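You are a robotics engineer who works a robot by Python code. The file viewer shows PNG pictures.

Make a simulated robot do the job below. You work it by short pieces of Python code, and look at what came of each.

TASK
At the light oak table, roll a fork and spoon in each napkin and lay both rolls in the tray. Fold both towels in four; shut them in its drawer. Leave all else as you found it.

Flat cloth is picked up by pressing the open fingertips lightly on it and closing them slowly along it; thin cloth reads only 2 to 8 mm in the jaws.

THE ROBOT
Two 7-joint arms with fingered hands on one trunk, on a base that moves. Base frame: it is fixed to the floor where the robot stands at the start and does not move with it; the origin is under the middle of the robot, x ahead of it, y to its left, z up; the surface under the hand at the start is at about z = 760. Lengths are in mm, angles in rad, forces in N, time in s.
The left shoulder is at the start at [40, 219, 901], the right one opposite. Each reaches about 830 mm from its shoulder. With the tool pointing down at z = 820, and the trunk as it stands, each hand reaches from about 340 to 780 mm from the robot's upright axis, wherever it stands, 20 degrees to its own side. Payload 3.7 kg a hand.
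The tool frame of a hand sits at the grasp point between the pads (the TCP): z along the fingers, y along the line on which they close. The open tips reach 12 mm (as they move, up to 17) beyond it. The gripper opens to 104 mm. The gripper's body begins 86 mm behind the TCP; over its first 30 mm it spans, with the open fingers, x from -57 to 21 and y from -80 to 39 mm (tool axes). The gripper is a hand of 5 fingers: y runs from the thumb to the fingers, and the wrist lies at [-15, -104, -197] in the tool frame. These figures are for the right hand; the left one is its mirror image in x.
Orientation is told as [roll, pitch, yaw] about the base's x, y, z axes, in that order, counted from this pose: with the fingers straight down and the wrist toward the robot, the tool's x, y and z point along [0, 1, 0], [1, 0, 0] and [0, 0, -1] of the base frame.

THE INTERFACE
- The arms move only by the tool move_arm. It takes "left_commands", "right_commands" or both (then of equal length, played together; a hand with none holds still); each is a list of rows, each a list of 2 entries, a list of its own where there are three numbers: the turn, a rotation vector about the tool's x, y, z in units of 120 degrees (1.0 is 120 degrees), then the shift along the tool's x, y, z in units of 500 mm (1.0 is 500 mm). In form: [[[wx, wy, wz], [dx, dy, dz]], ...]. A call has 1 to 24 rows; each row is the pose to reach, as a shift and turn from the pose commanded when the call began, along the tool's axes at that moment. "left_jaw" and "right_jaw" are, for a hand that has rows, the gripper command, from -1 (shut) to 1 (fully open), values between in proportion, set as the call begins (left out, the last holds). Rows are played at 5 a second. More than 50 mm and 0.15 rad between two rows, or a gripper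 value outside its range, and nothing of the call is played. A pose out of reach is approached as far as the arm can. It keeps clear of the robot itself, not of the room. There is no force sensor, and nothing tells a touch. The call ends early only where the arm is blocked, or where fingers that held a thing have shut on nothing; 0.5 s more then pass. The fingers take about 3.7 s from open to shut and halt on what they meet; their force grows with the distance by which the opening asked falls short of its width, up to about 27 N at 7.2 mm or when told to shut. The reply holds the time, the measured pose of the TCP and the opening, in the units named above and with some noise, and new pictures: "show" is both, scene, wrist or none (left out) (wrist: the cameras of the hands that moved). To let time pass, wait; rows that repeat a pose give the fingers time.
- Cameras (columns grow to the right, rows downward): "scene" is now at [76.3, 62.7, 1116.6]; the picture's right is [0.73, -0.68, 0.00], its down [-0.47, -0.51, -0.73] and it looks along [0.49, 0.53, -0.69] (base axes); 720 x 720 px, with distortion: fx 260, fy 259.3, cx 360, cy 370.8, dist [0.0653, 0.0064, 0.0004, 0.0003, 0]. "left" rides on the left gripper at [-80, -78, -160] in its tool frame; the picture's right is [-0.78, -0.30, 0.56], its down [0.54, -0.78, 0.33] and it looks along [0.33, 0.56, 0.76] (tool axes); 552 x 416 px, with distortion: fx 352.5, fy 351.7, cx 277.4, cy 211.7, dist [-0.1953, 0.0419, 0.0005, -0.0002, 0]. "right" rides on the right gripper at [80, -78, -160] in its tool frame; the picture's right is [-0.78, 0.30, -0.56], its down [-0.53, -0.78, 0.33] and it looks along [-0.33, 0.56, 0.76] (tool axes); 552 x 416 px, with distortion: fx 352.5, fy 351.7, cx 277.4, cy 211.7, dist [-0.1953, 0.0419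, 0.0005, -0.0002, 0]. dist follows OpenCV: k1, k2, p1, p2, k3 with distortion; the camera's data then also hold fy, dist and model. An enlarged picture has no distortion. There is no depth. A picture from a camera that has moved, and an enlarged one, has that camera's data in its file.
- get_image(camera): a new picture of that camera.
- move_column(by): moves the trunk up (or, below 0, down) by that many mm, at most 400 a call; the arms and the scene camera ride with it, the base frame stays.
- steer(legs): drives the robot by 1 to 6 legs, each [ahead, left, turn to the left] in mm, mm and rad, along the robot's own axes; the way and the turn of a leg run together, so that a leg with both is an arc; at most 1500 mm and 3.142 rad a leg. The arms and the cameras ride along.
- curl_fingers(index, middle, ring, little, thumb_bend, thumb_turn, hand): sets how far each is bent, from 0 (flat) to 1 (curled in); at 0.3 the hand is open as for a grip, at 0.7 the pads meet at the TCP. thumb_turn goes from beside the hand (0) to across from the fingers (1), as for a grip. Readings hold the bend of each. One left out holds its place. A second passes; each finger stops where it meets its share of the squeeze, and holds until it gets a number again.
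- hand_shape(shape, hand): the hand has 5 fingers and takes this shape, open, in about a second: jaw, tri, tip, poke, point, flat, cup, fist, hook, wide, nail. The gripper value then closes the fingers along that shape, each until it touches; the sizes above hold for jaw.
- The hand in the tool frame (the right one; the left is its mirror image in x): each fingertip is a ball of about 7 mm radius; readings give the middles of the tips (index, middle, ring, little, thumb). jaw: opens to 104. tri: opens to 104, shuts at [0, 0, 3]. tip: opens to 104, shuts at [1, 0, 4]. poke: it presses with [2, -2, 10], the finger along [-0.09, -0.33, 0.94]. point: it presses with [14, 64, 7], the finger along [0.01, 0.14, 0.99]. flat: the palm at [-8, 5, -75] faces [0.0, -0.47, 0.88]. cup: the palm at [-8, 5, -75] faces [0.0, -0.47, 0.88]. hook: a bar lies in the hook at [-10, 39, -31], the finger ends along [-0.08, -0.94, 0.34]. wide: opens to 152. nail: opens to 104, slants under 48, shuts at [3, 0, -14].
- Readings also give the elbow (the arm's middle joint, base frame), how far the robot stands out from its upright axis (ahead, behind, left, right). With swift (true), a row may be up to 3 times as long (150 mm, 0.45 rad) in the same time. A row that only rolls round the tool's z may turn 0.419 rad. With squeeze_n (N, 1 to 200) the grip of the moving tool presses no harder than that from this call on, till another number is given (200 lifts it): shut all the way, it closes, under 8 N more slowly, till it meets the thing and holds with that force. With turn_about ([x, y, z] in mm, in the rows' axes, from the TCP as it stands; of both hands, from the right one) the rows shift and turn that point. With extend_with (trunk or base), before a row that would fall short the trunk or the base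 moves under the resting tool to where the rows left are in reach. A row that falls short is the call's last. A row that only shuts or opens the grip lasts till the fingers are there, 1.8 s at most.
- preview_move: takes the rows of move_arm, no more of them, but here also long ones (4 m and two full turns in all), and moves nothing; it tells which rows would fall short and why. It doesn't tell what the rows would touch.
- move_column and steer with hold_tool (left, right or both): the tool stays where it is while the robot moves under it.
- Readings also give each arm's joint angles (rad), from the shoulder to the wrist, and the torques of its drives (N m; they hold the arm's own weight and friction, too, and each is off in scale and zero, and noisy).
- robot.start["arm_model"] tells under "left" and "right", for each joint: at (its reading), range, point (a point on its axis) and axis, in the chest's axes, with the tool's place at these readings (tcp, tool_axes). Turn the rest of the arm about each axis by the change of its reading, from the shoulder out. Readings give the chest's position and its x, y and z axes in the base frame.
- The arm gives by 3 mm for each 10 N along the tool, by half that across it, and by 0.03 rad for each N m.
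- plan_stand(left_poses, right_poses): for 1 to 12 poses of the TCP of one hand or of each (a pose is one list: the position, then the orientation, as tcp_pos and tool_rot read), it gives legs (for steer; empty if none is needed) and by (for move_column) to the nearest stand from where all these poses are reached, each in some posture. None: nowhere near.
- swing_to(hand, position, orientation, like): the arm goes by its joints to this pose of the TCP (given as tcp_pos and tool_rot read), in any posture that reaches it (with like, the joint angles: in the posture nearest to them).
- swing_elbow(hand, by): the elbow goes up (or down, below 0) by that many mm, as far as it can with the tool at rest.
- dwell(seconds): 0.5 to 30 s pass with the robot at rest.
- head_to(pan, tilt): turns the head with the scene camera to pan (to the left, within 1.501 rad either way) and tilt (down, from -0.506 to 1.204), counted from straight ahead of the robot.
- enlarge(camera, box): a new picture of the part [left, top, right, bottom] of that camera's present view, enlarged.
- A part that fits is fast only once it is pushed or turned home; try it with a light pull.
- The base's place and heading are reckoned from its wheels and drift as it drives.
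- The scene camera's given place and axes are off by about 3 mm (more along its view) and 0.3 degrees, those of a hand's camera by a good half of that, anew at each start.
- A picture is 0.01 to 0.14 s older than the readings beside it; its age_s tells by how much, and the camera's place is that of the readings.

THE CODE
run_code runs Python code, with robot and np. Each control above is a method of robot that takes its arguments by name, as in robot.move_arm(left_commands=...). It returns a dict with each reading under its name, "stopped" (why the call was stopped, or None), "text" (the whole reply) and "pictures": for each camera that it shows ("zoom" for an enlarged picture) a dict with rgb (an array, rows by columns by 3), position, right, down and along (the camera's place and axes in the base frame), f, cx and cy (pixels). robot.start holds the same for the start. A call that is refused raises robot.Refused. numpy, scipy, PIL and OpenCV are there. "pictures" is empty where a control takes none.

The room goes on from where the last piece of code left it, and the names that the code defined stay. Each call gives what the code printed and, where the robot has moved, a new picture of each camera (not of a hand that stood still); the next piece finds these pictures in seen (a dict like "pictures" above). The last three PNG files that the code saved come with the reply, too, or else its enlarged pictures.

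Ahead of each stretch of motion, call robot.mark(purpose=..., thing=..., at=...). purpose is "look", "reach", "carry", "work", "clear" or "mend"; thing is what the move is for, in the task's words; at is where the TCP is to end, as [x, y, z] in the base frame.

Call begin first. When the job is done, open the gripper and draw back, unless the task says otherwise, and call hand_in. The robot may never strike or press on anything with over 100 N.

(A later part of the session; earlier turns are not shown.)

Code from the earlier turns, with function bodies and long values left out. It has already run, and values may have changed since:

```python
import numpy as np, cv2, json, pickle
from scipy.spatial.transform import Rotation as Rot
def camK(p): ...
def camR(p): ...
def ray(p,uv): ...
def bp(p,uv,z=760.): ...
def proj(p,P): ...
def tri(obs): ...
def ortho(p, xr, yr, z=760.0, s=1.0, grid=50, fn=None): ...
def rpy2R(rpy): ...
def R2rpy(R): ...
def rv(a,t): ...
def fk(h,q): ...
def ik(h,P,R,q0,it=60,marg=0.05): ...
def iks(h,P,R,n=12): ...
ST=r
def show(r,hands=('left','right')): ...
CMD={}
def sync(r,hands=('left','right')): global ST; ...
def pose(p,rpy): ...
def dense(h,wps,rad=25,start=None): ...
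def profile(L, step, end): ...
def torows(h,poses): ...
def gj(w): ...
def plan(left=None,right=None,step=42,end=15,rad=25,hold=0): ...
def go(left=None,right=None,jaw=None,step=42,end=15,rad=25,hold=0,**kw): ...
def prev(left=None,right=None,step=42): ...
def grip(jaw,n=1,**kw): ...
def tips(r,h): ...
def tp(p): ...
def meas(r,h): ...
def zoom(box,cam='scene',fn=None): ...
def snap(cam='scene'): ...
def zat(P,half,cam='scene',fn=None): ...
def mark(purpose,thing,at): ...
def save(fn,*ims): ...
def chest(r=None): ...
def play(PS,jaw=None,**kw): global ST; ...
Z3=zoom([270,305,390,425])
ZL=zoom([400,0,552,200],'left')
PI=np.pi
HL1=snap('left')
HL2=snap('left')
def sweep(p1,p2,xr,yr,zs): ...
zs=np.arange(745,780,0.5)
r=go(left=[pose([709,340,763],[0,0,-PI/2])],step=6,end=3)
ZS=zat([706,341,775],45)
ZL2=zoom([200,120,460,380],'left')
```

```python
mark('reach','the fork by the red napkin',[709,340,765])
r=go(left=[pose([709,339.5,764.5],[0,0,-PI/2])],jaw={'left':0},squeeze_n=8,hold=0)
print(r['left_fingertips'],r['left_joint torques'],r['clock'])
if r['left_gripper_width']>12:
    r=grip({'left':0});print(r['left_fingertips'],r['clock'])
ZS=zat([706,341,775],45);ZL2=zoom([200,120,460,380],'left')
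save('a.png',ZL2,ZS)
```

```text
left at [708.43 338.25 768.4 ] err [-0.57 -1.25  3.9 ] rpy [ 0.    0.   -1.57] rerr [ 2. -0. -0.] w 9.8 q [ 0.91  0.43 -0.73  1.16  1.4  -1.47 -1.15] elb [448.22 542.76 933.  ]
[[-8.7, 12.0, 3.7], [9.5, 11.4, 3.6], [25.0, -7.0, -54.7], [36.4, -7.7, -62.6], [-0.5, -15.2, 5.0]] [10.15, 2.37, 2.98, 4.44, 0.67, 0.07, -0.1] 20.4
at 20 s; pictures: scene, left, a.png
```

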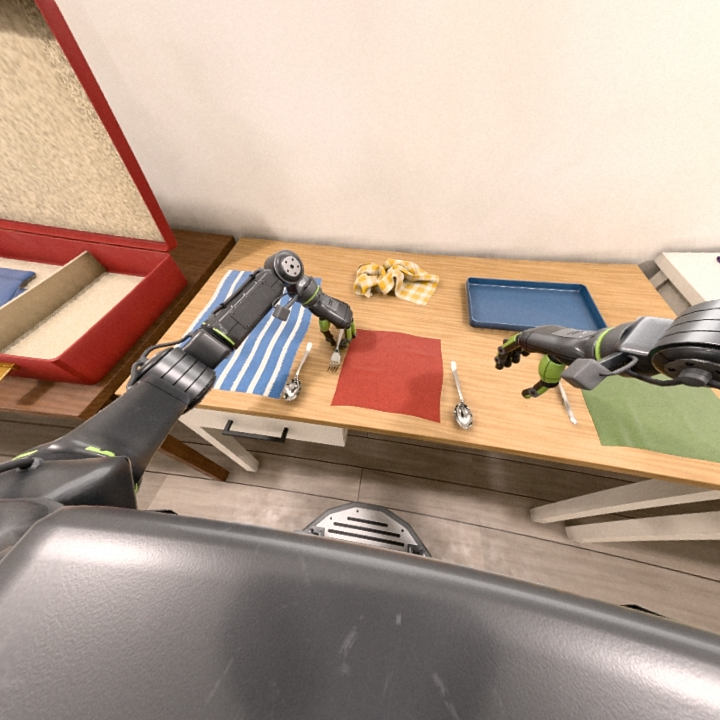

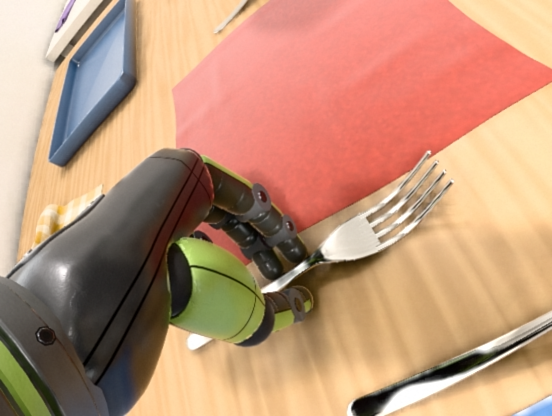

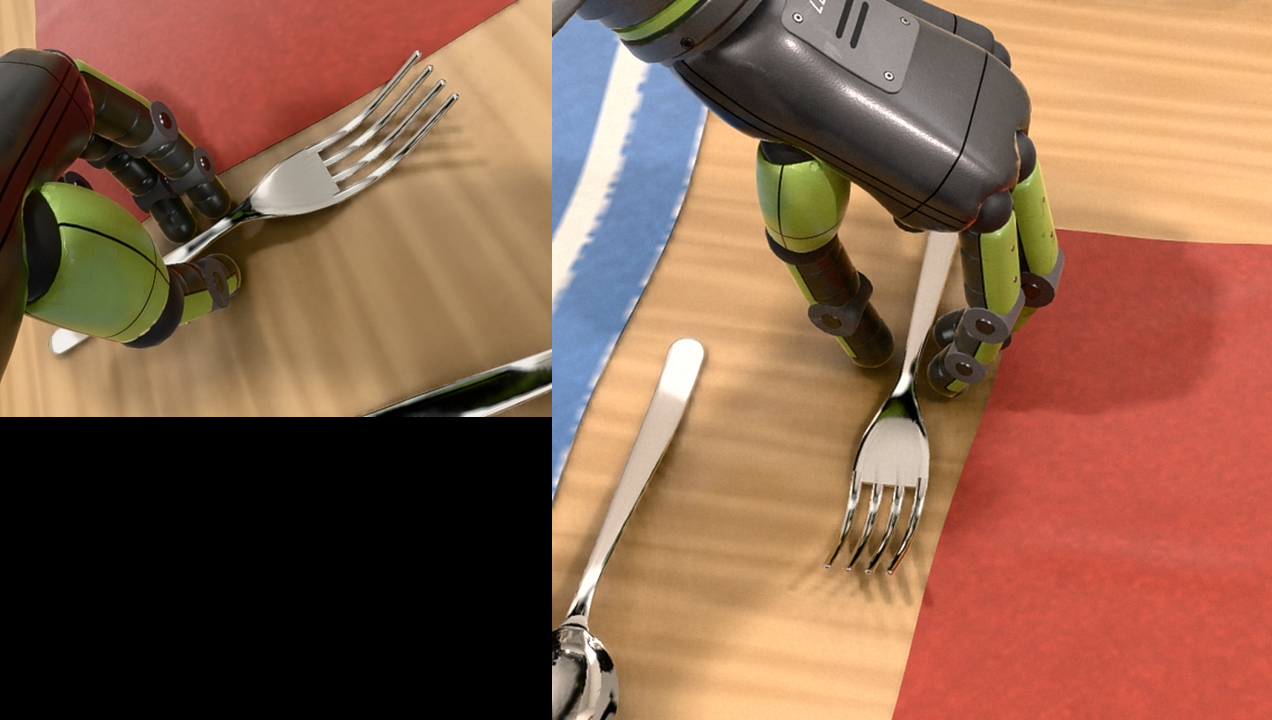

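```python
r=grip({'left':0});print(r['left_fingertips'],r['clock'],r['left_joint torques'])
ZS=zat([706,341,775],45);ZL2=zoom([200,120,460,380],'left')
save('a.png',ZL2,ZS)
```

```text
left at [708.74 338.31 768.  ] err [-0.26 -1.19  3.5 ] rpy [ 0.    0.   -1.57] rerr [ 0.  0. -0.] w 1.7 q [ 0.91  0.43 -0.73  1.16  1.4  -1.47 -1.16] elb [448.22 542.76 933.  ]
[[-8.8, 7.2, 3.9], [7.6, 7.4, 4.6], [25.0, -7.3, -57.9], [35.8, -7.9, -63.9], [0.1, -11.4, 2.8]] 21.2 [9.65, 2.77, 3.46, 4.49, 0.71, 0.11, 0.02]
at 21 s; pictures: scene, left, a.png
```

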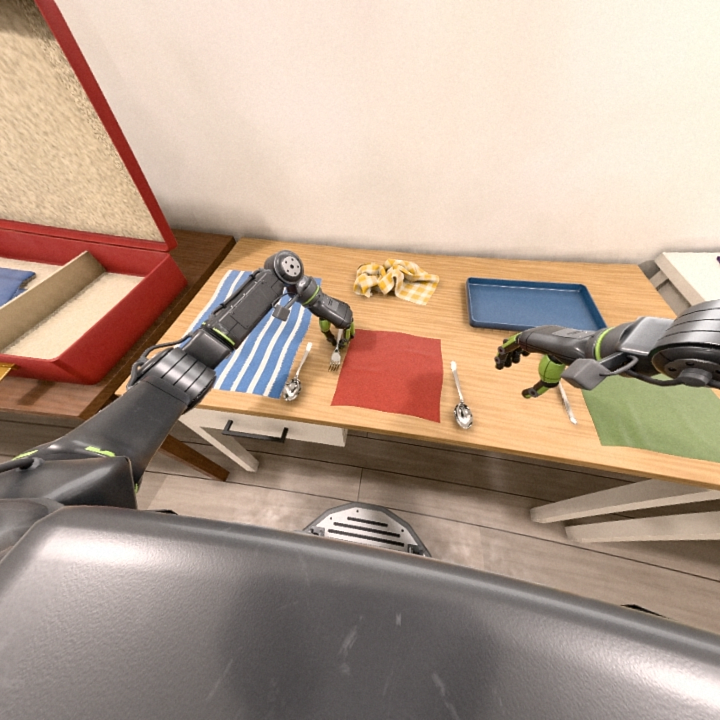

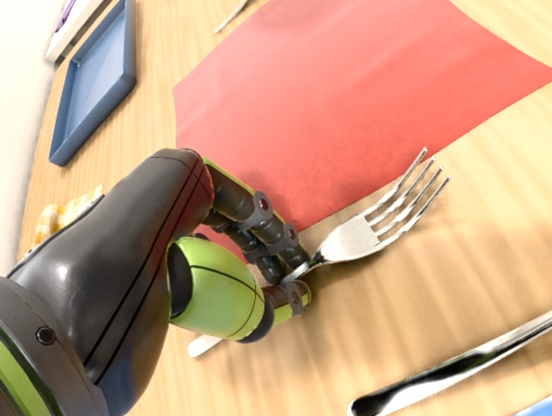

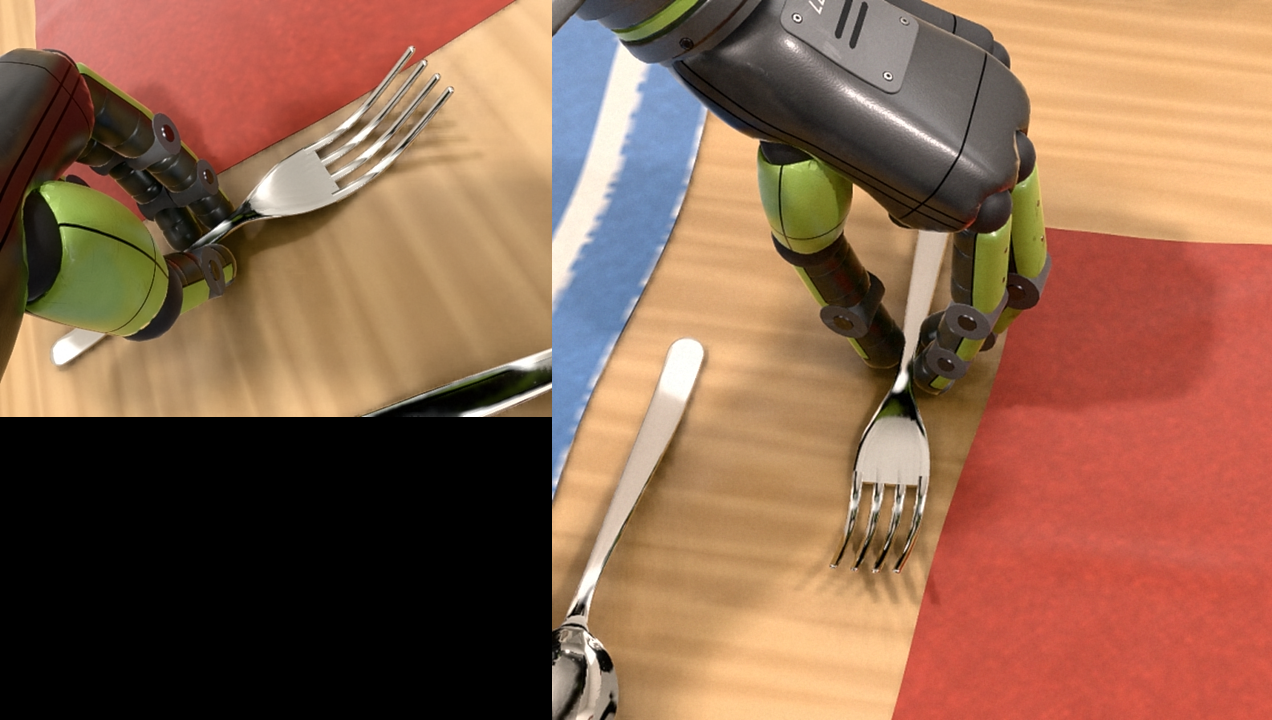

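```python
mark('carry','the fork, onto the red napkin',[607,200,772])
r=go(left=[pose([709,339.5,795],[0,0,-PI/2])],step=12,end=12)
if r['left_gripper_width']>0.9 and not r['stopped']:
    r=go(left=[pose([660,280,815],[0,0,-0.8]),pose([607,201,790],[0,0,-0.03])],step=36,end=12,rad=50)
print(r['left_fingertips'])
ZS=zat([607,200,775],75);save('a.png',ZS)
```

```text
left at [707.91 338.83 796.3 ] err [-1.09 -0.67  1.3 ] rpy [-0.    0.   -1.57] rerr [ 0.  2. -0.] w 2.0 q [ 0.94  0.45 -0.71  1.21  1.42 -1.51 -1.1 ] elb [451.91 547.4  941.8 ]
left at [605.6  199.75 791.  ] err [-1.4  -1.25  1.  ] rpy [ 0.    0.   -0.03] rerr [ 0.  2. -0.] w 2.0 q [ 0.61  0.16 -0.94  1.96  0.08 -1.8   0.94] elb [398.65 456.84 848.9 ]
[[-8.8, 7.2, 3.9], [9.1, 5.6, 4.2], [26.0, -4.3, -65.3], [37.0, -4.7, -71.4], [0.1, -11.4, 2.8]]
at 26 s; pictures: scene, left, a.png
```

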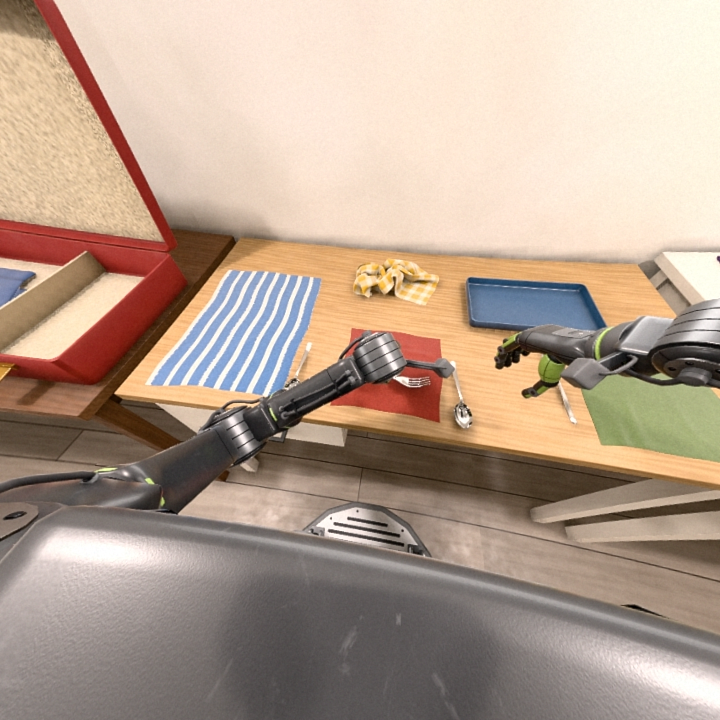

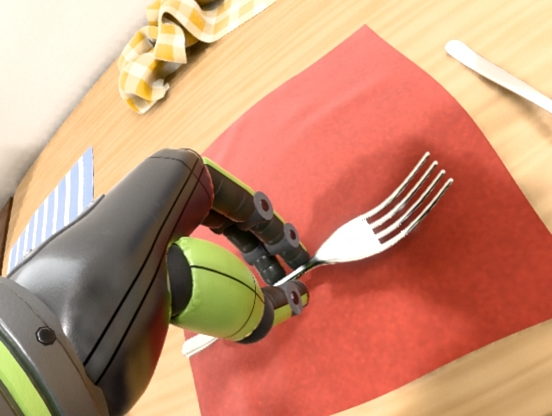

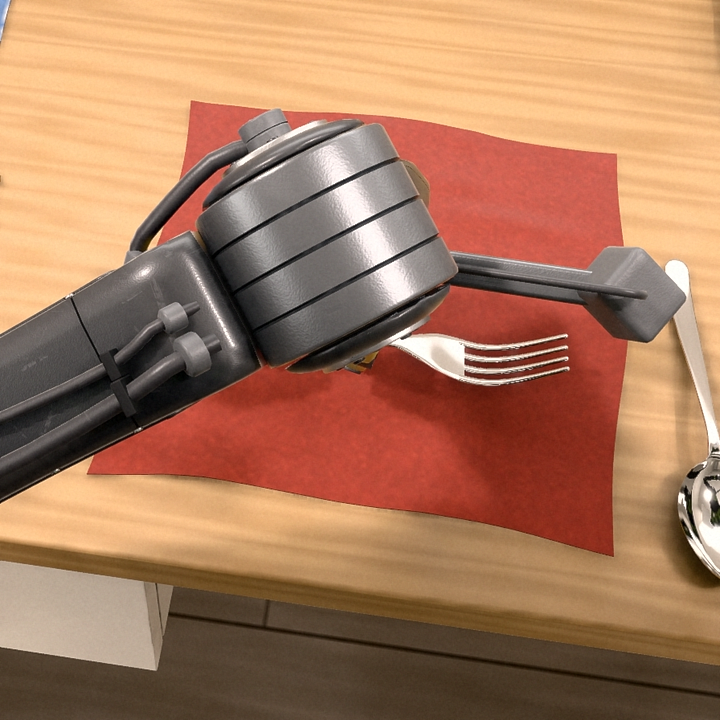

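```python
r=go(left=[pose([607,200,771],[0,0,-0.03])],step=10,end=5)
print(r['left_joint torques'])
mark('clear','the fork',[607,200,805])
r=grip({'left':22})
mark('reach','the spoon by the red napkin',[598,419,795])
r=go(left=[pose([607,200,815],[0,0,-0.03]),pose([600,330,835],[0,0,-0.9]),pose([598,419,815],[0,0,-PI/2]),pose([598,419,792],[0,0,-PI/2])],step=42,end=10,rad=30)
HL3=snap('left')
ZS=zat([607,280,775],85);save('a.png',ZS,ortho(HL3,(500,740),(330,500),768,3,20))
```

```text
left at [605.62 198.43 772.3 ] err [-1.38 -1.57  1.3 ] rpy [-0.    0.   -0.03] rerr [ 0.  2. -2.] w 2.0 q [ 0.58  0.17 -0.96  1.93  0.06 -1.74  0.95] elb [390.87 458.95 843.9 ]
[7.28, -2.19, 2.81, 6.25, -0.57, 0.18, 0.11]
left at [605.73 198.52 772.7 ] err [-1.27 -1.48  1.7 ] rpy [-0.    0.   -0.03] rerr [-2.  2. -2.] w 22.7 q [ 0.58  0.17 -0.96  1.93  0.06 -1.74  0.95] elb [390.87 458.95 843.9 ]
left at [597.18 418.06 792.8 ] err [-0.82 -0.94  0.8 ] rpy [-0.   -0.   -1.57] rerr [-4.  2. -0.] w 22.7 q [ 0.65  0.84 -0.61  1.71  1.58 -1.46 -1.02] elb [353.42 651.15 934.  ]
at 32 s; pictures: scene, left, a.png
```

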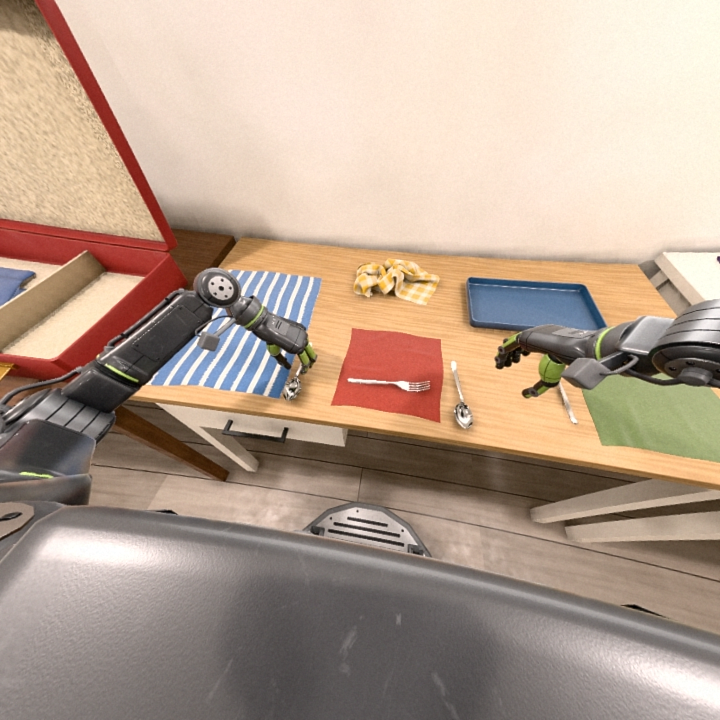

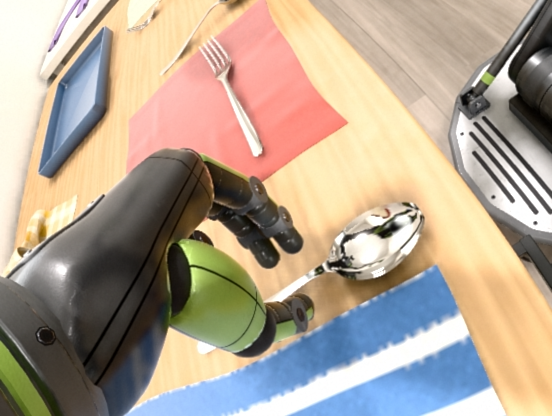

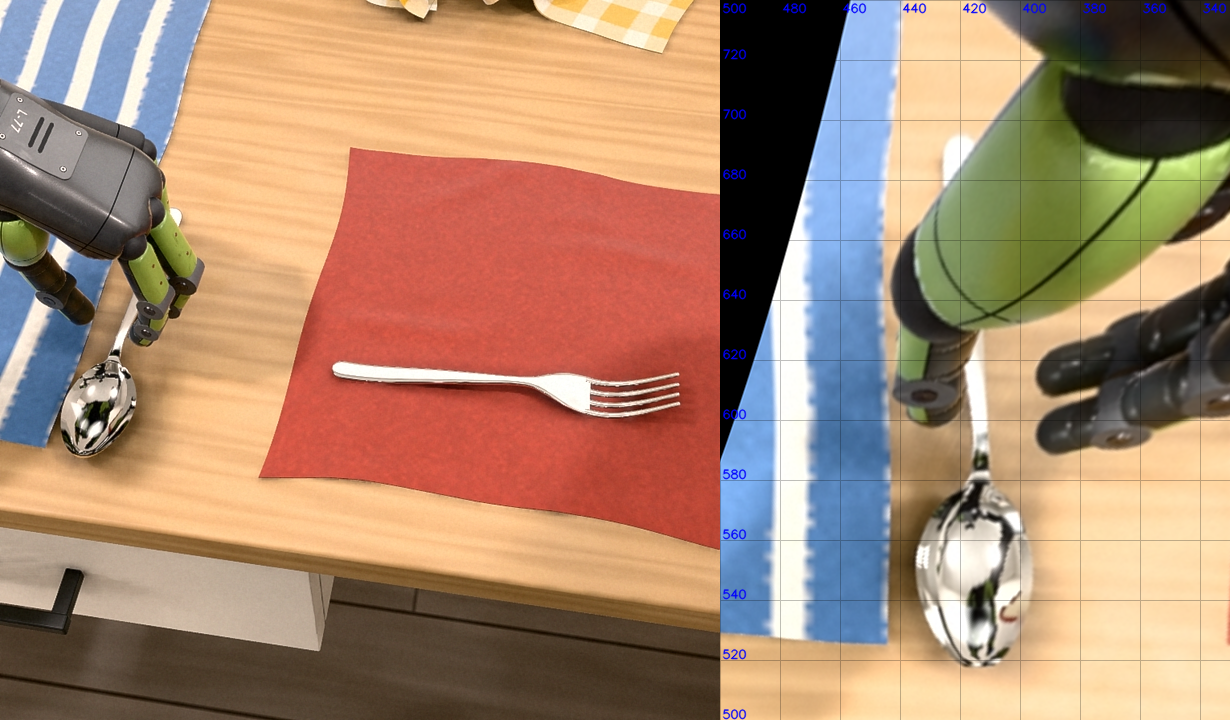

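```python
ZL3=zoom([250,150,480,380],'left')
save('a.png',ortho(Z3,(500,720),(380,470),765,4,10),ortho(ZL3,(500,720),(380,470),757,4,10),ortho(ZL,(500,720),(380,470),757,4,10))
print(Z3['position'],ZL3['position'],ZL['position'])
```

```text
[ 261.15  216.38 1301.8 ] [516.9  496.22 953.7 ] [ 392.4   537.91 1158.9 ]
at 32 s; pictures: a.png
```

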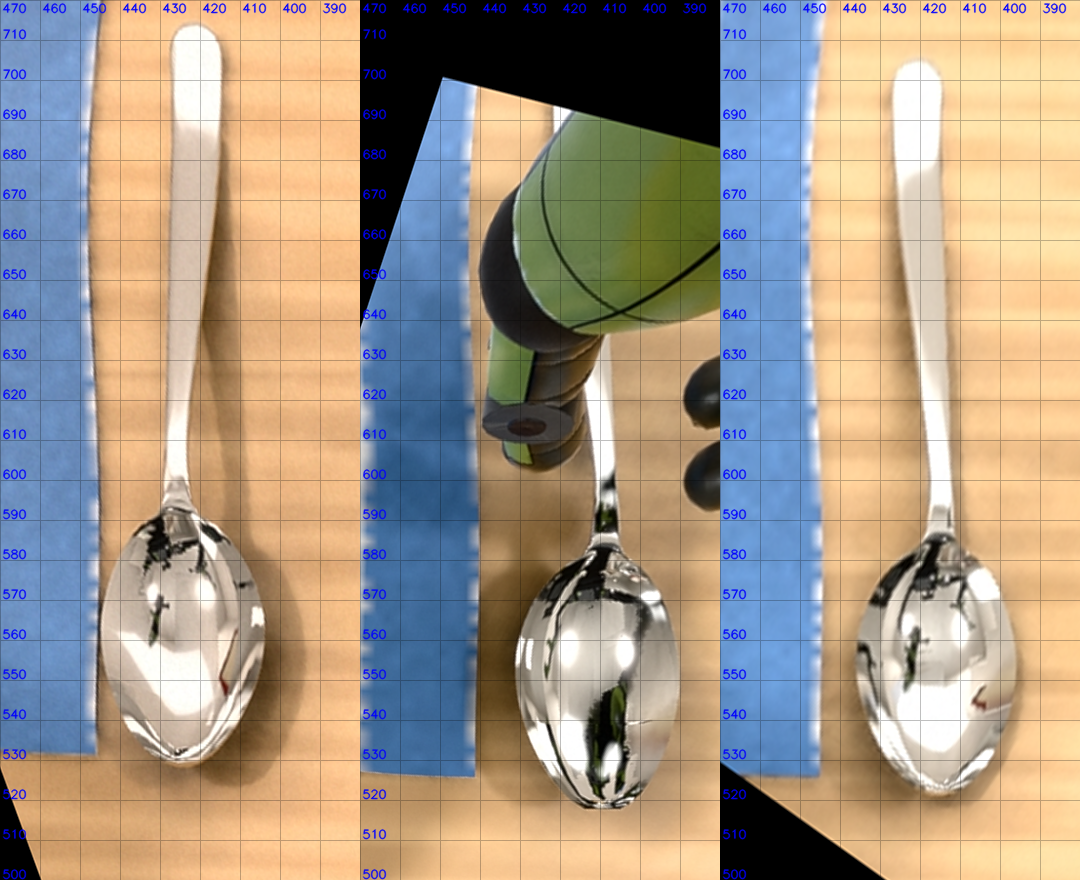

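```python
mark('reach','the spoon by the red napkin',[598,416,773])
r=go(left=[pose([598,416,772],[0,0,-PI/2])],step=12,end=5)
r=grip({'left':0},squeeze_n=8);print(r['left_fingertips'])
ZS=zat([600,416,775],45);ZL2=zoom([200,120,460,380],'left')
save('a.png',ZL2,ZS)
```

```text
left at [596.73 414.89 773.7 ] err [-1.27 -1.11  1.7 ] rpy [-0.   -0.   -1.57] rerr [-4.  2. -0.] w 22.7 q [ 0.62  0.82 -0.62  1.69  1.56 -1.43 -1.05] elb [349.79 647.63 927.8 ]
left at [596.85 414.97 773.8 ] err [-1.15 -1.03  1.8 ] rpy [ 0.   -0.   -1.57] rerr [-4.  0. -0.] w 0.6 q [ 0.62  0.82 -0.62  1.69  1.56 -1.43 -1.05] elb [349.79 647.63 927.8 ]
[[-9.4, 4.9, 4.4], [7.2, 6.0, 4.2], [25.9, -7.7, -60.7], [36.2, -6.4, -66.3], [0.4, -10.3, 2.4]]
at 35 s; pictures: scene, left, a.png
```

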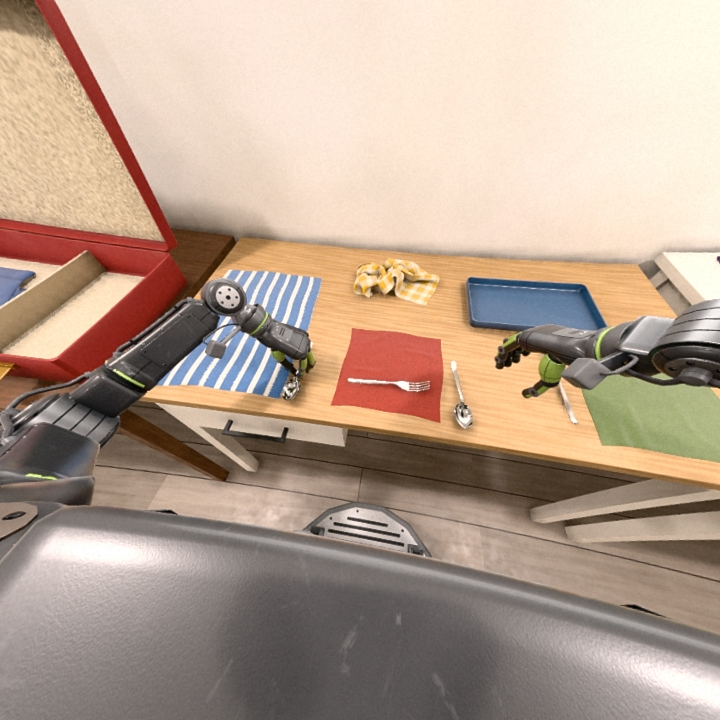

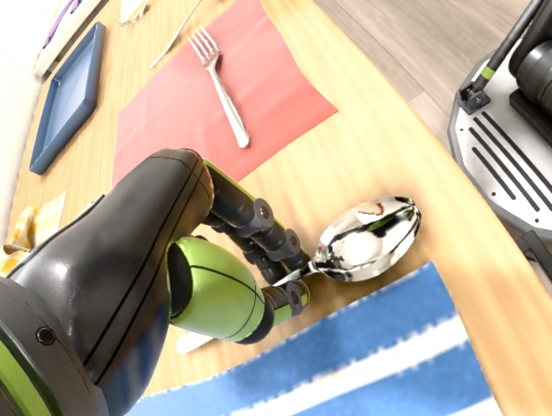

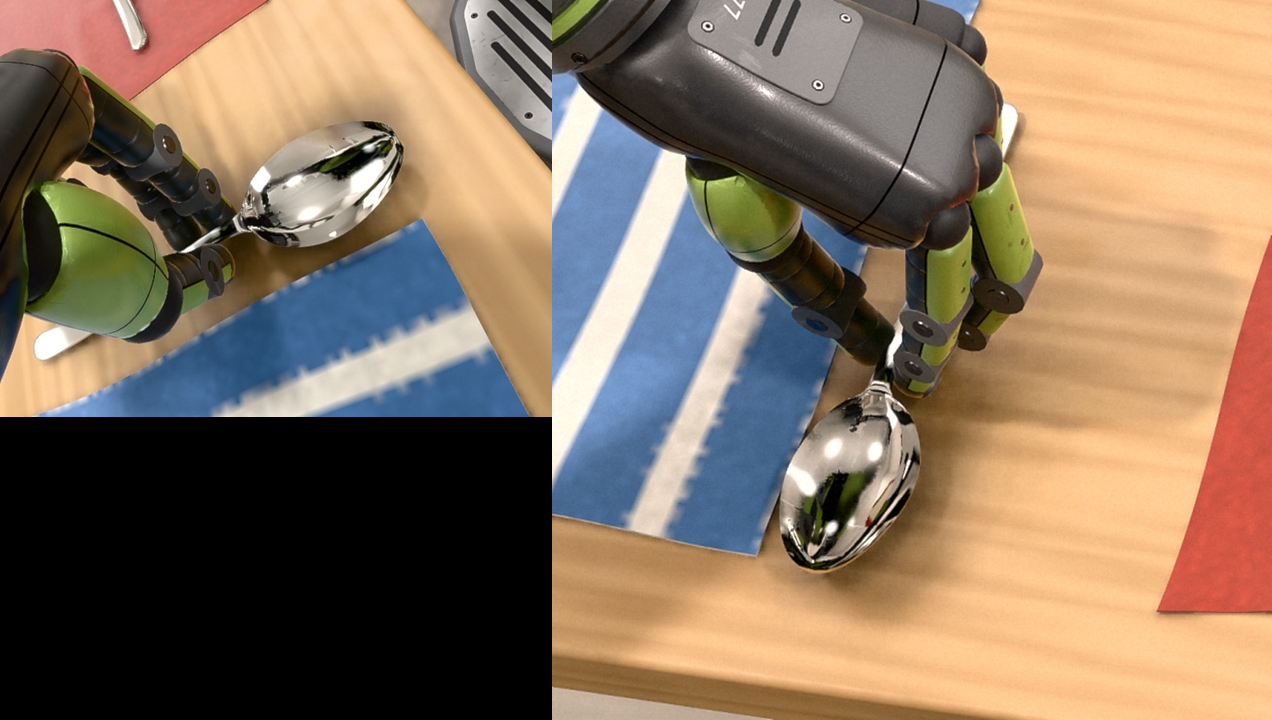

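```python
mark('carry','the spoon, onto the red napkin',[607,184,778])
r=go(left=[pose([598,416,805],[0,0,-PI/2]),pose([602,320,822],[0,0,-0.9]),pose([607,184,815],[0,0,-0.03]),pose([607,184,795],[0,0,-0.03])],step=36,end=10,rad=25)
print(r['left_fingertips'])
ZS=zat([607,170,775],60);ZL2=zoom([150,100,500,400],'left');ZR2=zoom([0,0,200,200],'right')
save('a.png',ZL2,ZS)
```

```text
left at [605.86 182.24 796.4 ] err [-1.14 -1.76  1.4 ] rpy [ 0.   -0.   -0.03] rerr [ 2. -2.  2.] w 0.0 q [ 0.75  0.18 -1.09  1.93  0.19 -1.8   1.11] elb [429.47 460.58 876.9 ]
[[-8.6, 2.4, 4.6], [9.9, 2.7, 2.8], [25.5, -6.2, -61.4], [37.1, -6.8, -68.4], [0.3, -8.2, 2.3]]
at 39 s; pictures: scene, left, a.png
```

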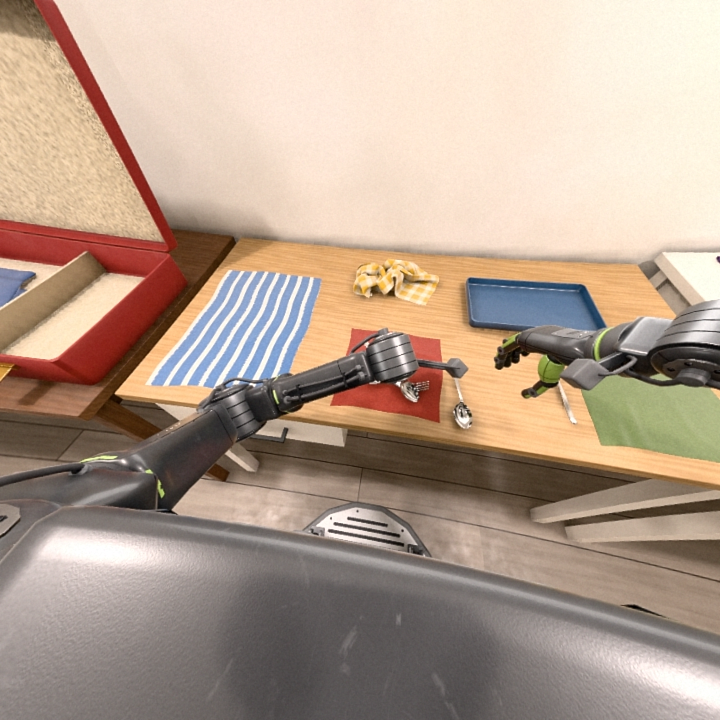

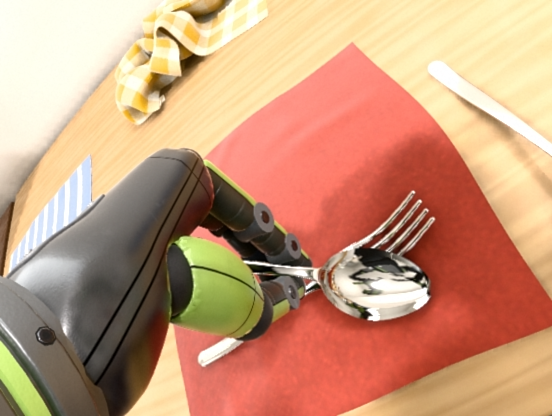

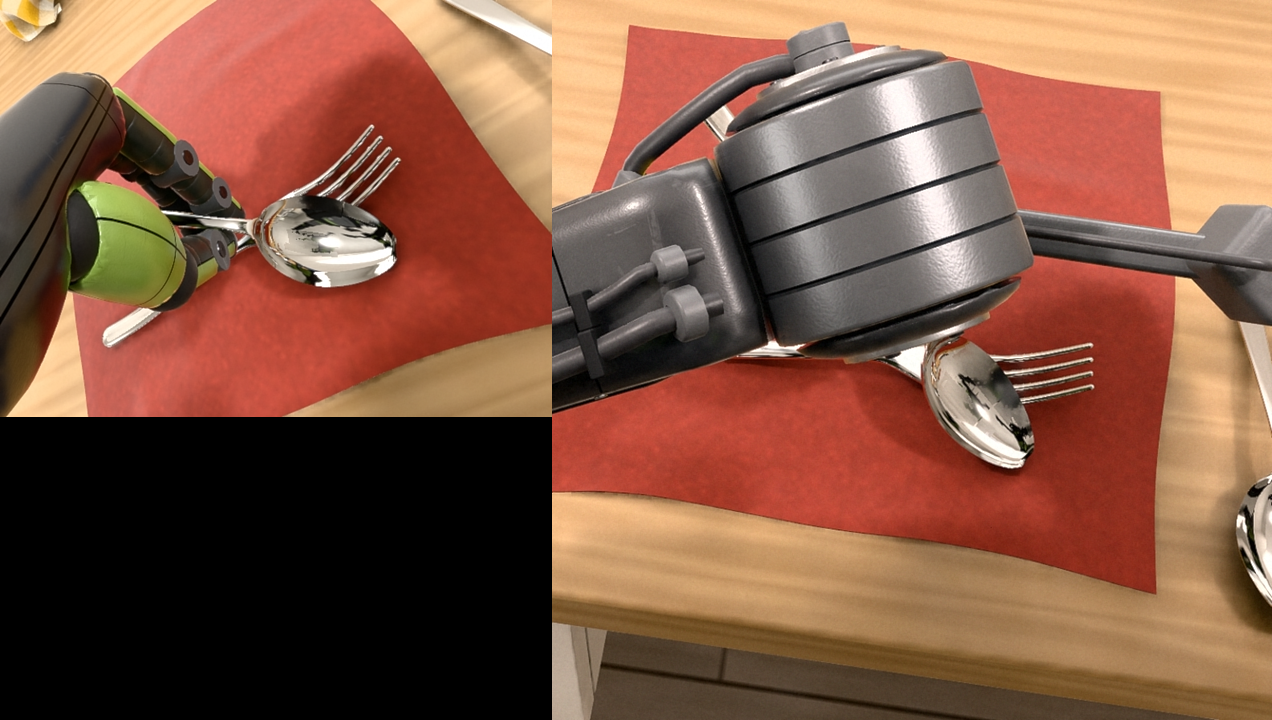

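```python
print(tri([(ZL2,(397,250)),(ZS,(1018-552,466))]))
print(tri([(ZL2,(253,228)),(ZS,(933-552,336))]))
ZR2=zoom([0,0,280,210],'right');HR=snap('right')
save('a.png',ZR2,HR)
```

```text
(array([570.35, 124.77, 764.5 ]), [3.7881191810856825, 3.7881191810855026])
(array([599.03, 165.47, 800.21]), [4.804969433646123, 4.804969433646073])
at 39 s; pictures: a.png
```

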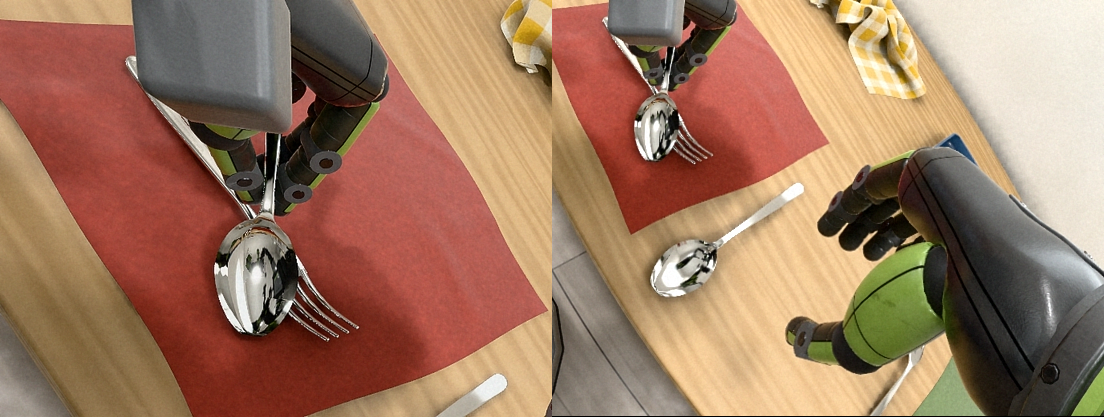

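```python
for n,a,b,c in [('tip',(397,250),(1018-552,466),(254,335)),('root',(253,228),(933-552,336),(265,216))]:
    print(n,tri([(ZL2,a),(ZR2,c)]),tri([(ZS,b),(ZR2,c)]))
print('tine',tri([(ZL2,(372,126)),(ZR2,(358,328))]),tri([(ZS,(1092-552,345)),(ZR2,(358,328))]))
print('tail',tri([(ZS,(712-552,112)),(HR,(677-552,0))]))
print('FR',tri([(snap('left'),(353,42)),(ZR2,(546,311))]))
print('ftail',tri([(ZL2,(105,343)),(ZR2,(127,58))]))
```

```text
tip (array([564.43, 118.7 , 788.13]), [1.7891742393461807, 1.789174239346237]) (array([575.02, 127.58, 762.46]), [0.8434236959961472, 0.8434236959961053])
root (array([579.93, 149.15, 835.65]), [1.2173550944675655, 1.2173550944675322]) (array([598.32, 167.55, 806.39]), [1.5181270747548914, 1.5181270747549724])
tine (array([609.34, 100.68, 795.43]), [2.5677419220803213, 2.5677419220804967]) (array([618.  , 103.87, 786.62]), [0.6861977495880652, 0.6861977495880235])
tail (array([665.81, 262.63, 824.17]), [13.612620963507556, 13.61262096350766])
FR (array([760.1 ,  68.69, 771.98]), [4.397718388427001, 4.397718388427305])
ftail (array([590.98, 275.33, 783.98]), [3.9172851718642696, 3.917285171864377])
at 39 s; pictures: none, as the robot has not moved
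```

```python
Rn=Rot.from_euler('x',-0.55).as_matrix()@Rot.from_euler('z',0.59).as_matrix()@CMD['left'][1]
W=[(np.array([607,184,802.]),Rn)]
r=robot.preview_move(left_commands=torows('left',plan(left=W)['left']));print(r['text'])
if 'every row is in reach' in r['text']:
    mark('mend','the spoon, level over the fork',[607,184,802])
    r=go(left=W,step=30,end=15)
    print(r['left_fingertips'])
    ZS=zat([607,170,775],60);ZL2=zoom([150,100,500,400],'left');ZR2=zoom([0,0,280,210],'right')
    save('a.png',ZL2,ZS,ZR2)
```

```text
every row is in reach
left fingertips at the last pose, as now bent (base frame): [[582.0, 259.0, 803.0], [571.0, 272.0, 796.0], [550.0, 310.0, 847.0], [541.0, 320.0, 847.0], [569.0, 260.0, 804.0]]
left at [606.48 182.35 803.5 ] err [-0.52 -1.65  1.5 ] rpy [-0.48  0.28  0.49] rerr [-3.  0. -2.] w 0.0 q [ 0.59  0.22 -0.86  2.    0.28 -1.74  1.69] elb [391.46 476.03 848.  ]
[[-8.6, 2.4, 4.6], [9.9, 2.7, 2.8], [25.5, -6.2, -61.4], [37.1, -6.8, -68.4], [0.3, -8.2, 2.3]]
at 41 s; pictures: scene, left, a.png
```

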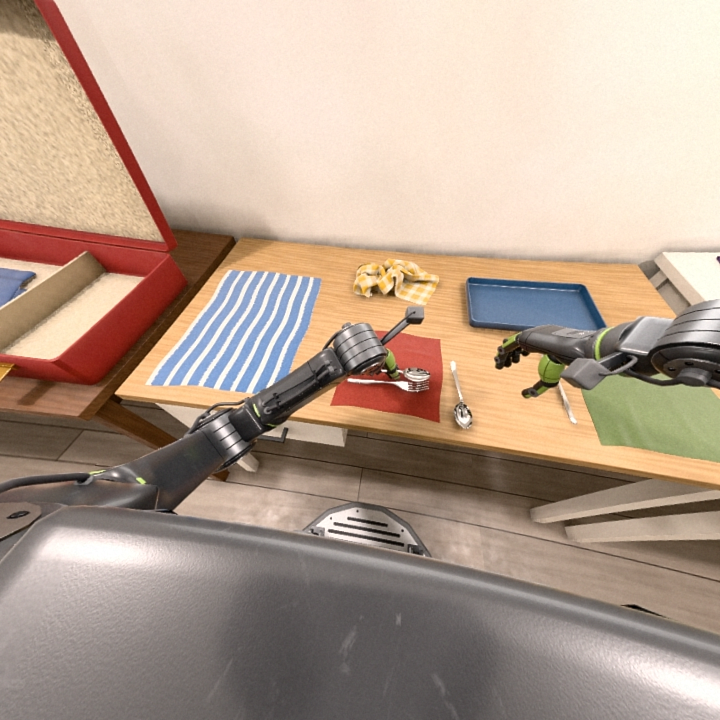

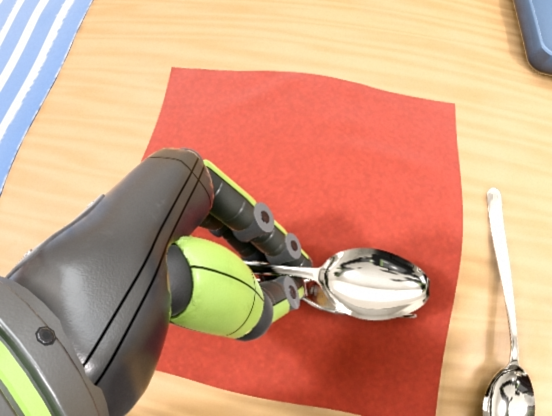

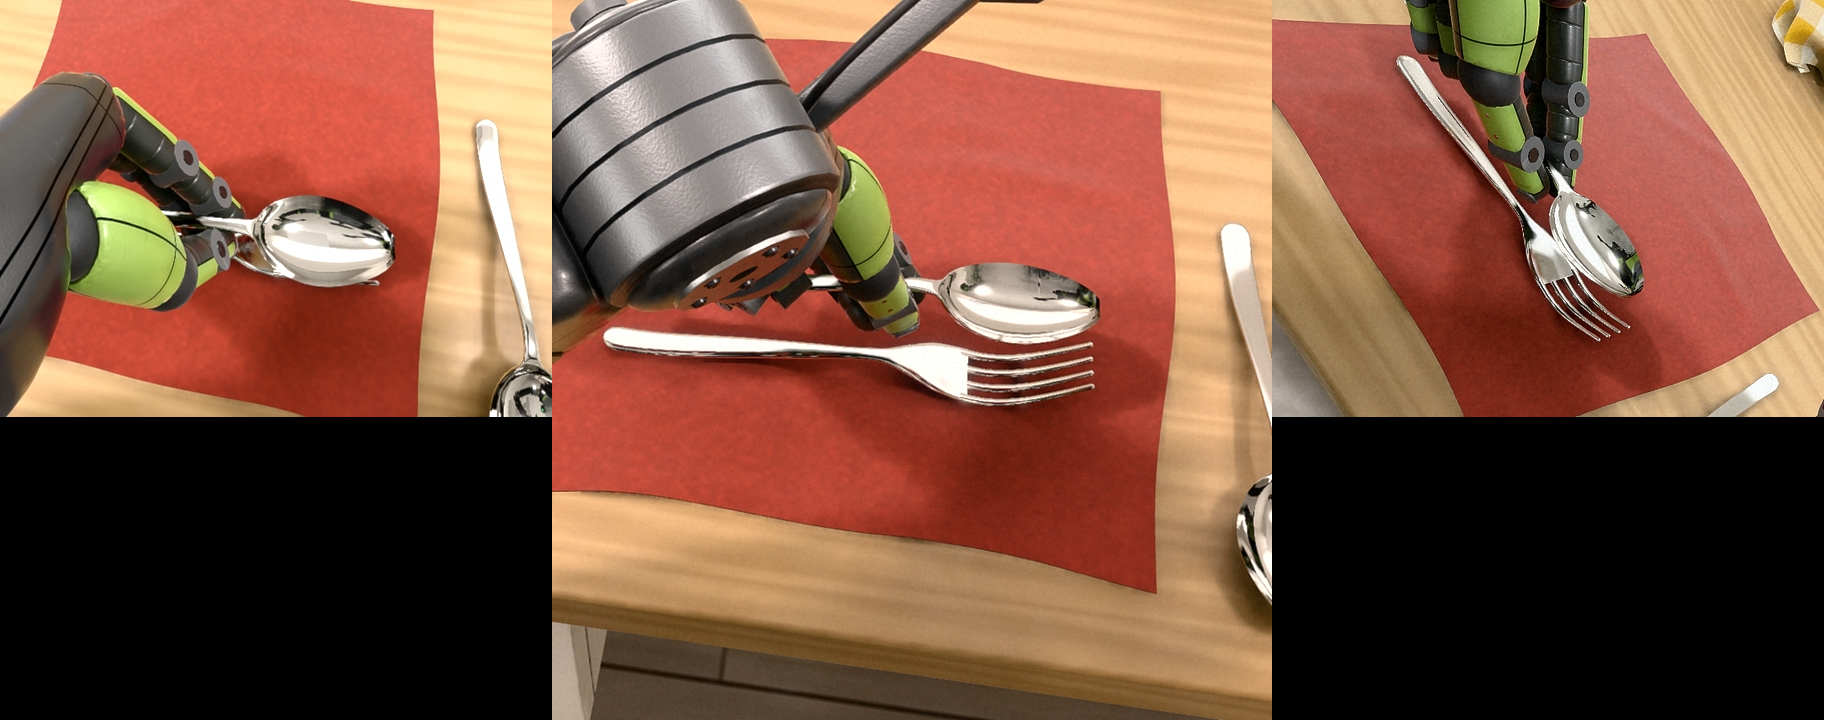

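```python
print(ZL2['position'])
for n,a,b,c in [('tip',(396,244),(1101-552,308),(1641-1272,291)),('root',(253,228),(940-552,287),(1565-1272,186))]:
    print(n,tri([(ZL2,a),(ZS,b)]),tri([(ZL2,a),(ZR2,c)]),tri([(ZS,b),(ZR2,c)]))
print('tine',tri([(ZL2,(378,283)),(ZS,(1094-552,387))]),tri([(ZL2,(378,283)),(ZR2,(1598-1272,339))]),tri([(ZS,(1094-552,387)),(ZR2,(1598-1272,339))]))
print(bp(ZL2,(378,283),776),bp(ZL2,(396,244),803),bp(ZL2,(253,228),805))
print(tips(ST,'left'))
```

```text
[582.94 173.65 998.1 ]
tip (array([609.53, 108.86, 824.2 ]), [0.1307555870067949, 0.13075558700671291]) (array([611.31, 107.47, 823.41]), [1.9867817957927942, 1.9867817957926808]) (array([614.25, 107.77, 819.76]), [1.160493777698608, 1.1604937776987025])
root (array([606.52, 167.05, 829.07]), [1.6310051055237424, 1.6310051055237538]) (array([606.44, 165.42, 828.58]), [0.045531927470432436, 0.045531927470547906]) (array([609.31, 168.25, 824.66]), [0.4124995176362078, 0.4124995176361199])
tine (array([595.59, 104.5 , 792.01]), [0.01592147212938444, 0.015921472129434164]) (array([596.19, 103.28, 789.25]), [0.5166369916946354, 0.5166369916947182]) (array([597.68, 103.6 , 788.11]), [0.41179494826605567, 0.4117949482660927])
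[596.57  99.15 776.  ] [612.73 101.11 803.  ] [609.75 164.25 805.  ]
[[613.07 174.81 802.74]
 [603.52 189.25 795.96]
 [587.79 230.24 846.12]
 [581.14 242.02 847.08]
 [599.36 177.67 803.7 ]]
at 41 s; pictures: none, as the robot has not moved
```

```python
Rn=Rot.from_euler('x',0.13).as_matrix()@CMD['left'][1]
mark('carry','the spoon, onto the fork on the red napkin',[603,184,780])
r=go(left=[(np.array([603.5,184,780.]),Rn)],step=10,end=4)
mark('clear','the spoon',[603,184,780])
r=grip({'left':26})
ZS=zat([607,170,775],60);ZL2=zoom([150,100,500,400],'left');ZR2=zoom([0,0,280,210],'right')
save('a.png',ZL2,ZS,ZR2)
```

```text
left at [602.36 182.53 782.6 ] err [-1.14 -1.47  2.6 ] rpy [-0.36  0.22  0.52] rerr [-3.  3. -2.] w 0.0 q [ 0.66  0.22 -1.    1.95  0.25 -1.79  1.75] elb [407.35 474.9  858.9 ]
left at [601.61 182.94 786.  ] err [-1.89 -1.06  6.  ] rpy [-0.36  0.22  0.52] rerr [-2. -3. -1.] w 28.3 q [ 0.66  0.21 -1.    1.96  0.25 -1.8   1.75] elb [408.19 473.67 860.1 ]
at 44 s; pictures: scene, left, a.png
```

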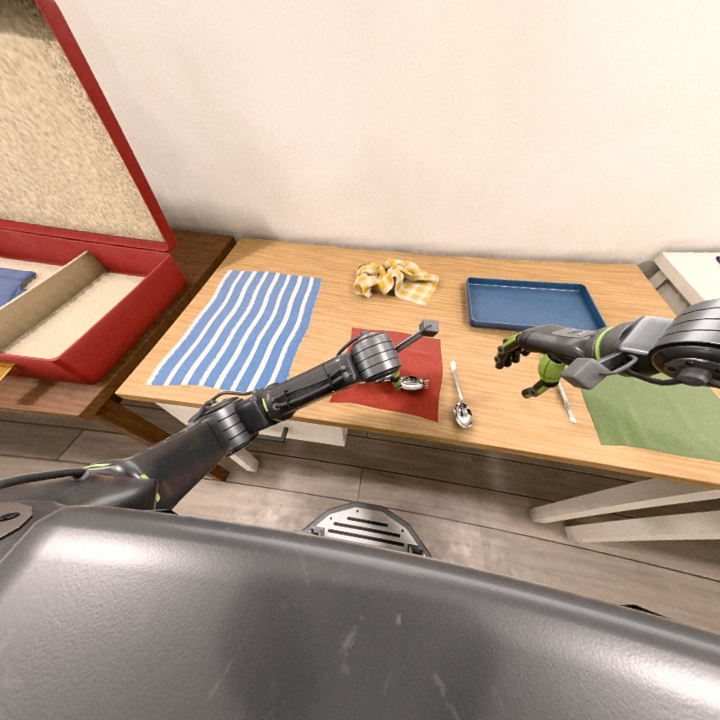

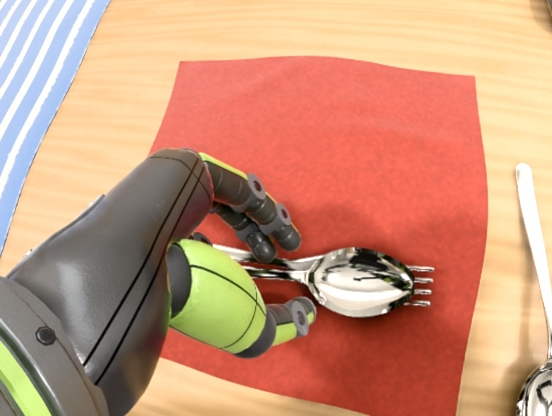

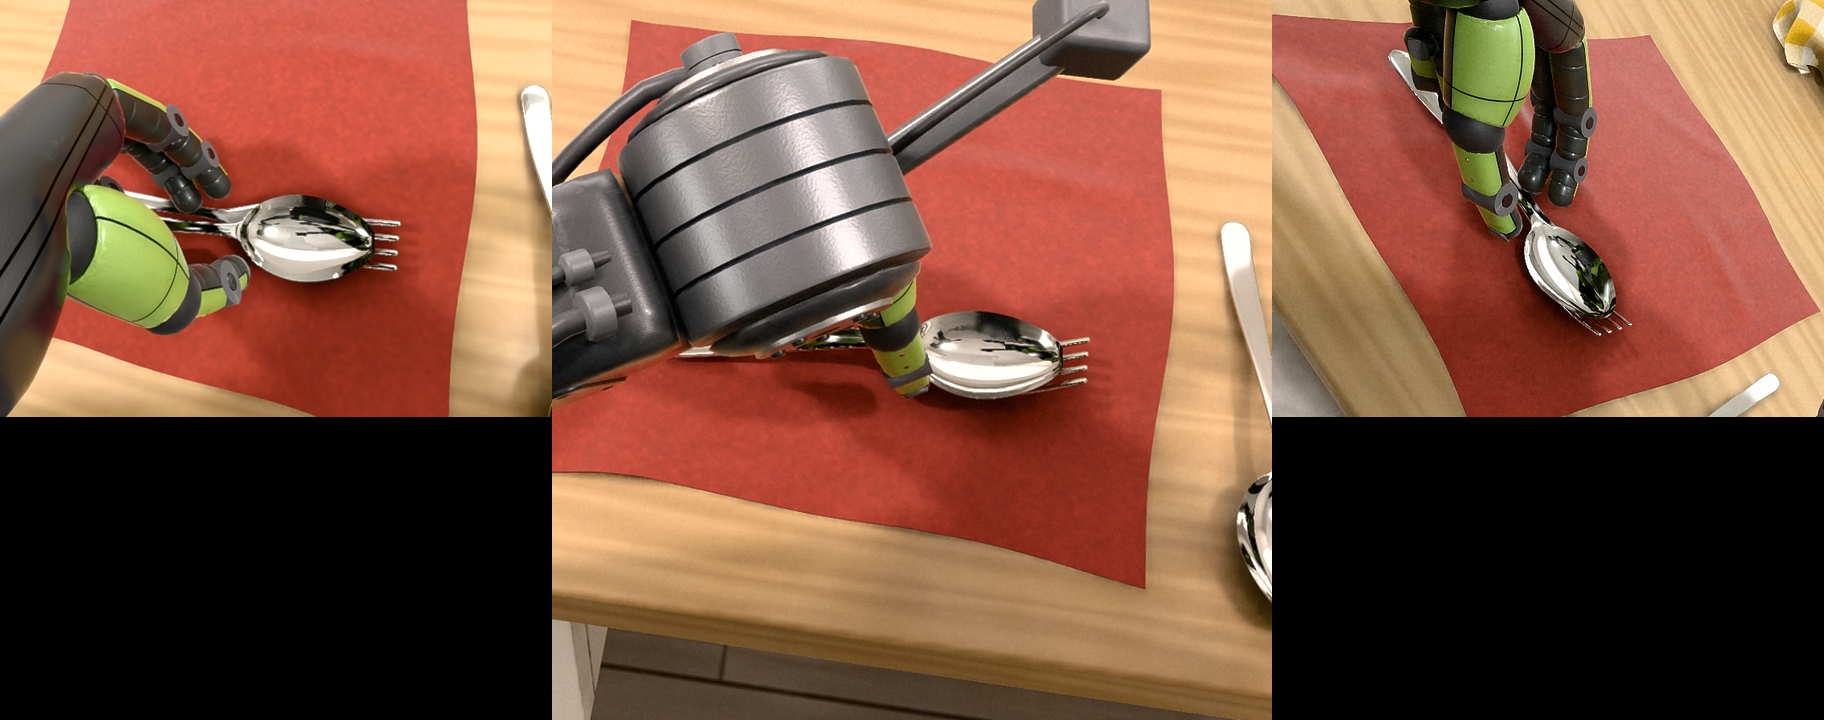

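```python
W=[(CMD['left'][0]+[0,2,40],CMD['left'][1]),pose([548,288,822],[0,0,-0.45])]
Wr=[pose([550,108,822],[0,0,0.45])]
r=robot.preview_move(**{h+'_commands':torows(h,v) for h,v in plan(left=W,right=Wr).items()});print(r['text'])
if 'every row is in reach' in r['text']:
    mark('clear','the spoon',W[0][0])
    r=go(left=W[:1],step=20,end=20)
    mark('reach','the near edge of the red napkin',W[1][0])
    r=go(left=W[1:],right=Wr,jaw={'left':32,'right':32},end=20)
    HL4=snap('left');HR4=snap('right');S4=snap()
    save('a.png',ortho(HL4,(480,820),(40,360),758,1.8,20),ortho(HR4,(480,820),(40,360),760,1.8,20),ortho(zat([620,200,770],85),(480,820),(40,360),765,1.8,20))
```

```text
every row is in reach
left fingertips at the last pose, as now bent (base frame): [[518.0, 346.0, 819.0], [525.0, 361.0, 821.0], [503.0, 386.0, 880.0], [506.0, 396.0, 886.0], [482.0, 366.0, 820.0]]
right fingertips at the last pose, as now bent (base frame): [[552.0, 205.0, 819.0], [562.0, 191.0, 819.0], [571.0, 179.0, 823.0], [581.0, 167.0, 835.0], [502.0, 164.0, 820.0]]
left at [602.39 184.14 821.1 ] err [-1.11 -1.86  1.1 ] rpy [-0.36  0.22  0.52] rerr [-1.  3. -0.] w 25.8 q [ 0.76  0.22 -1.    2.    0.35 -1.89  1.79] elb [431.59 475.63 881.  ]
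left at [546.43 287.26 823.7 ] err [-1.57 -0.74  1.7 ] rpy [-0.    0.   -0.45] rerr [-0.  4. -1.] w 31.1 q [ 0.84  0.74 -1.11  2.35  0.62 -1.48  0.91] elb [396.86 622.61 944.  ]
right at [548.96 107.45 823.2 ] err [-1.04 -0.55  1.2 ] rpy [-0.    0.    0.45] rerr [-1.  3.  3.] w 31.9 q [ 1.23  0.85 -1.54  2.35 -2.46  1.26 -2.01] elb [ 420.25 -241.91 1027.9 ]
at 48 s; pictures: scene, right, left, a.png
```

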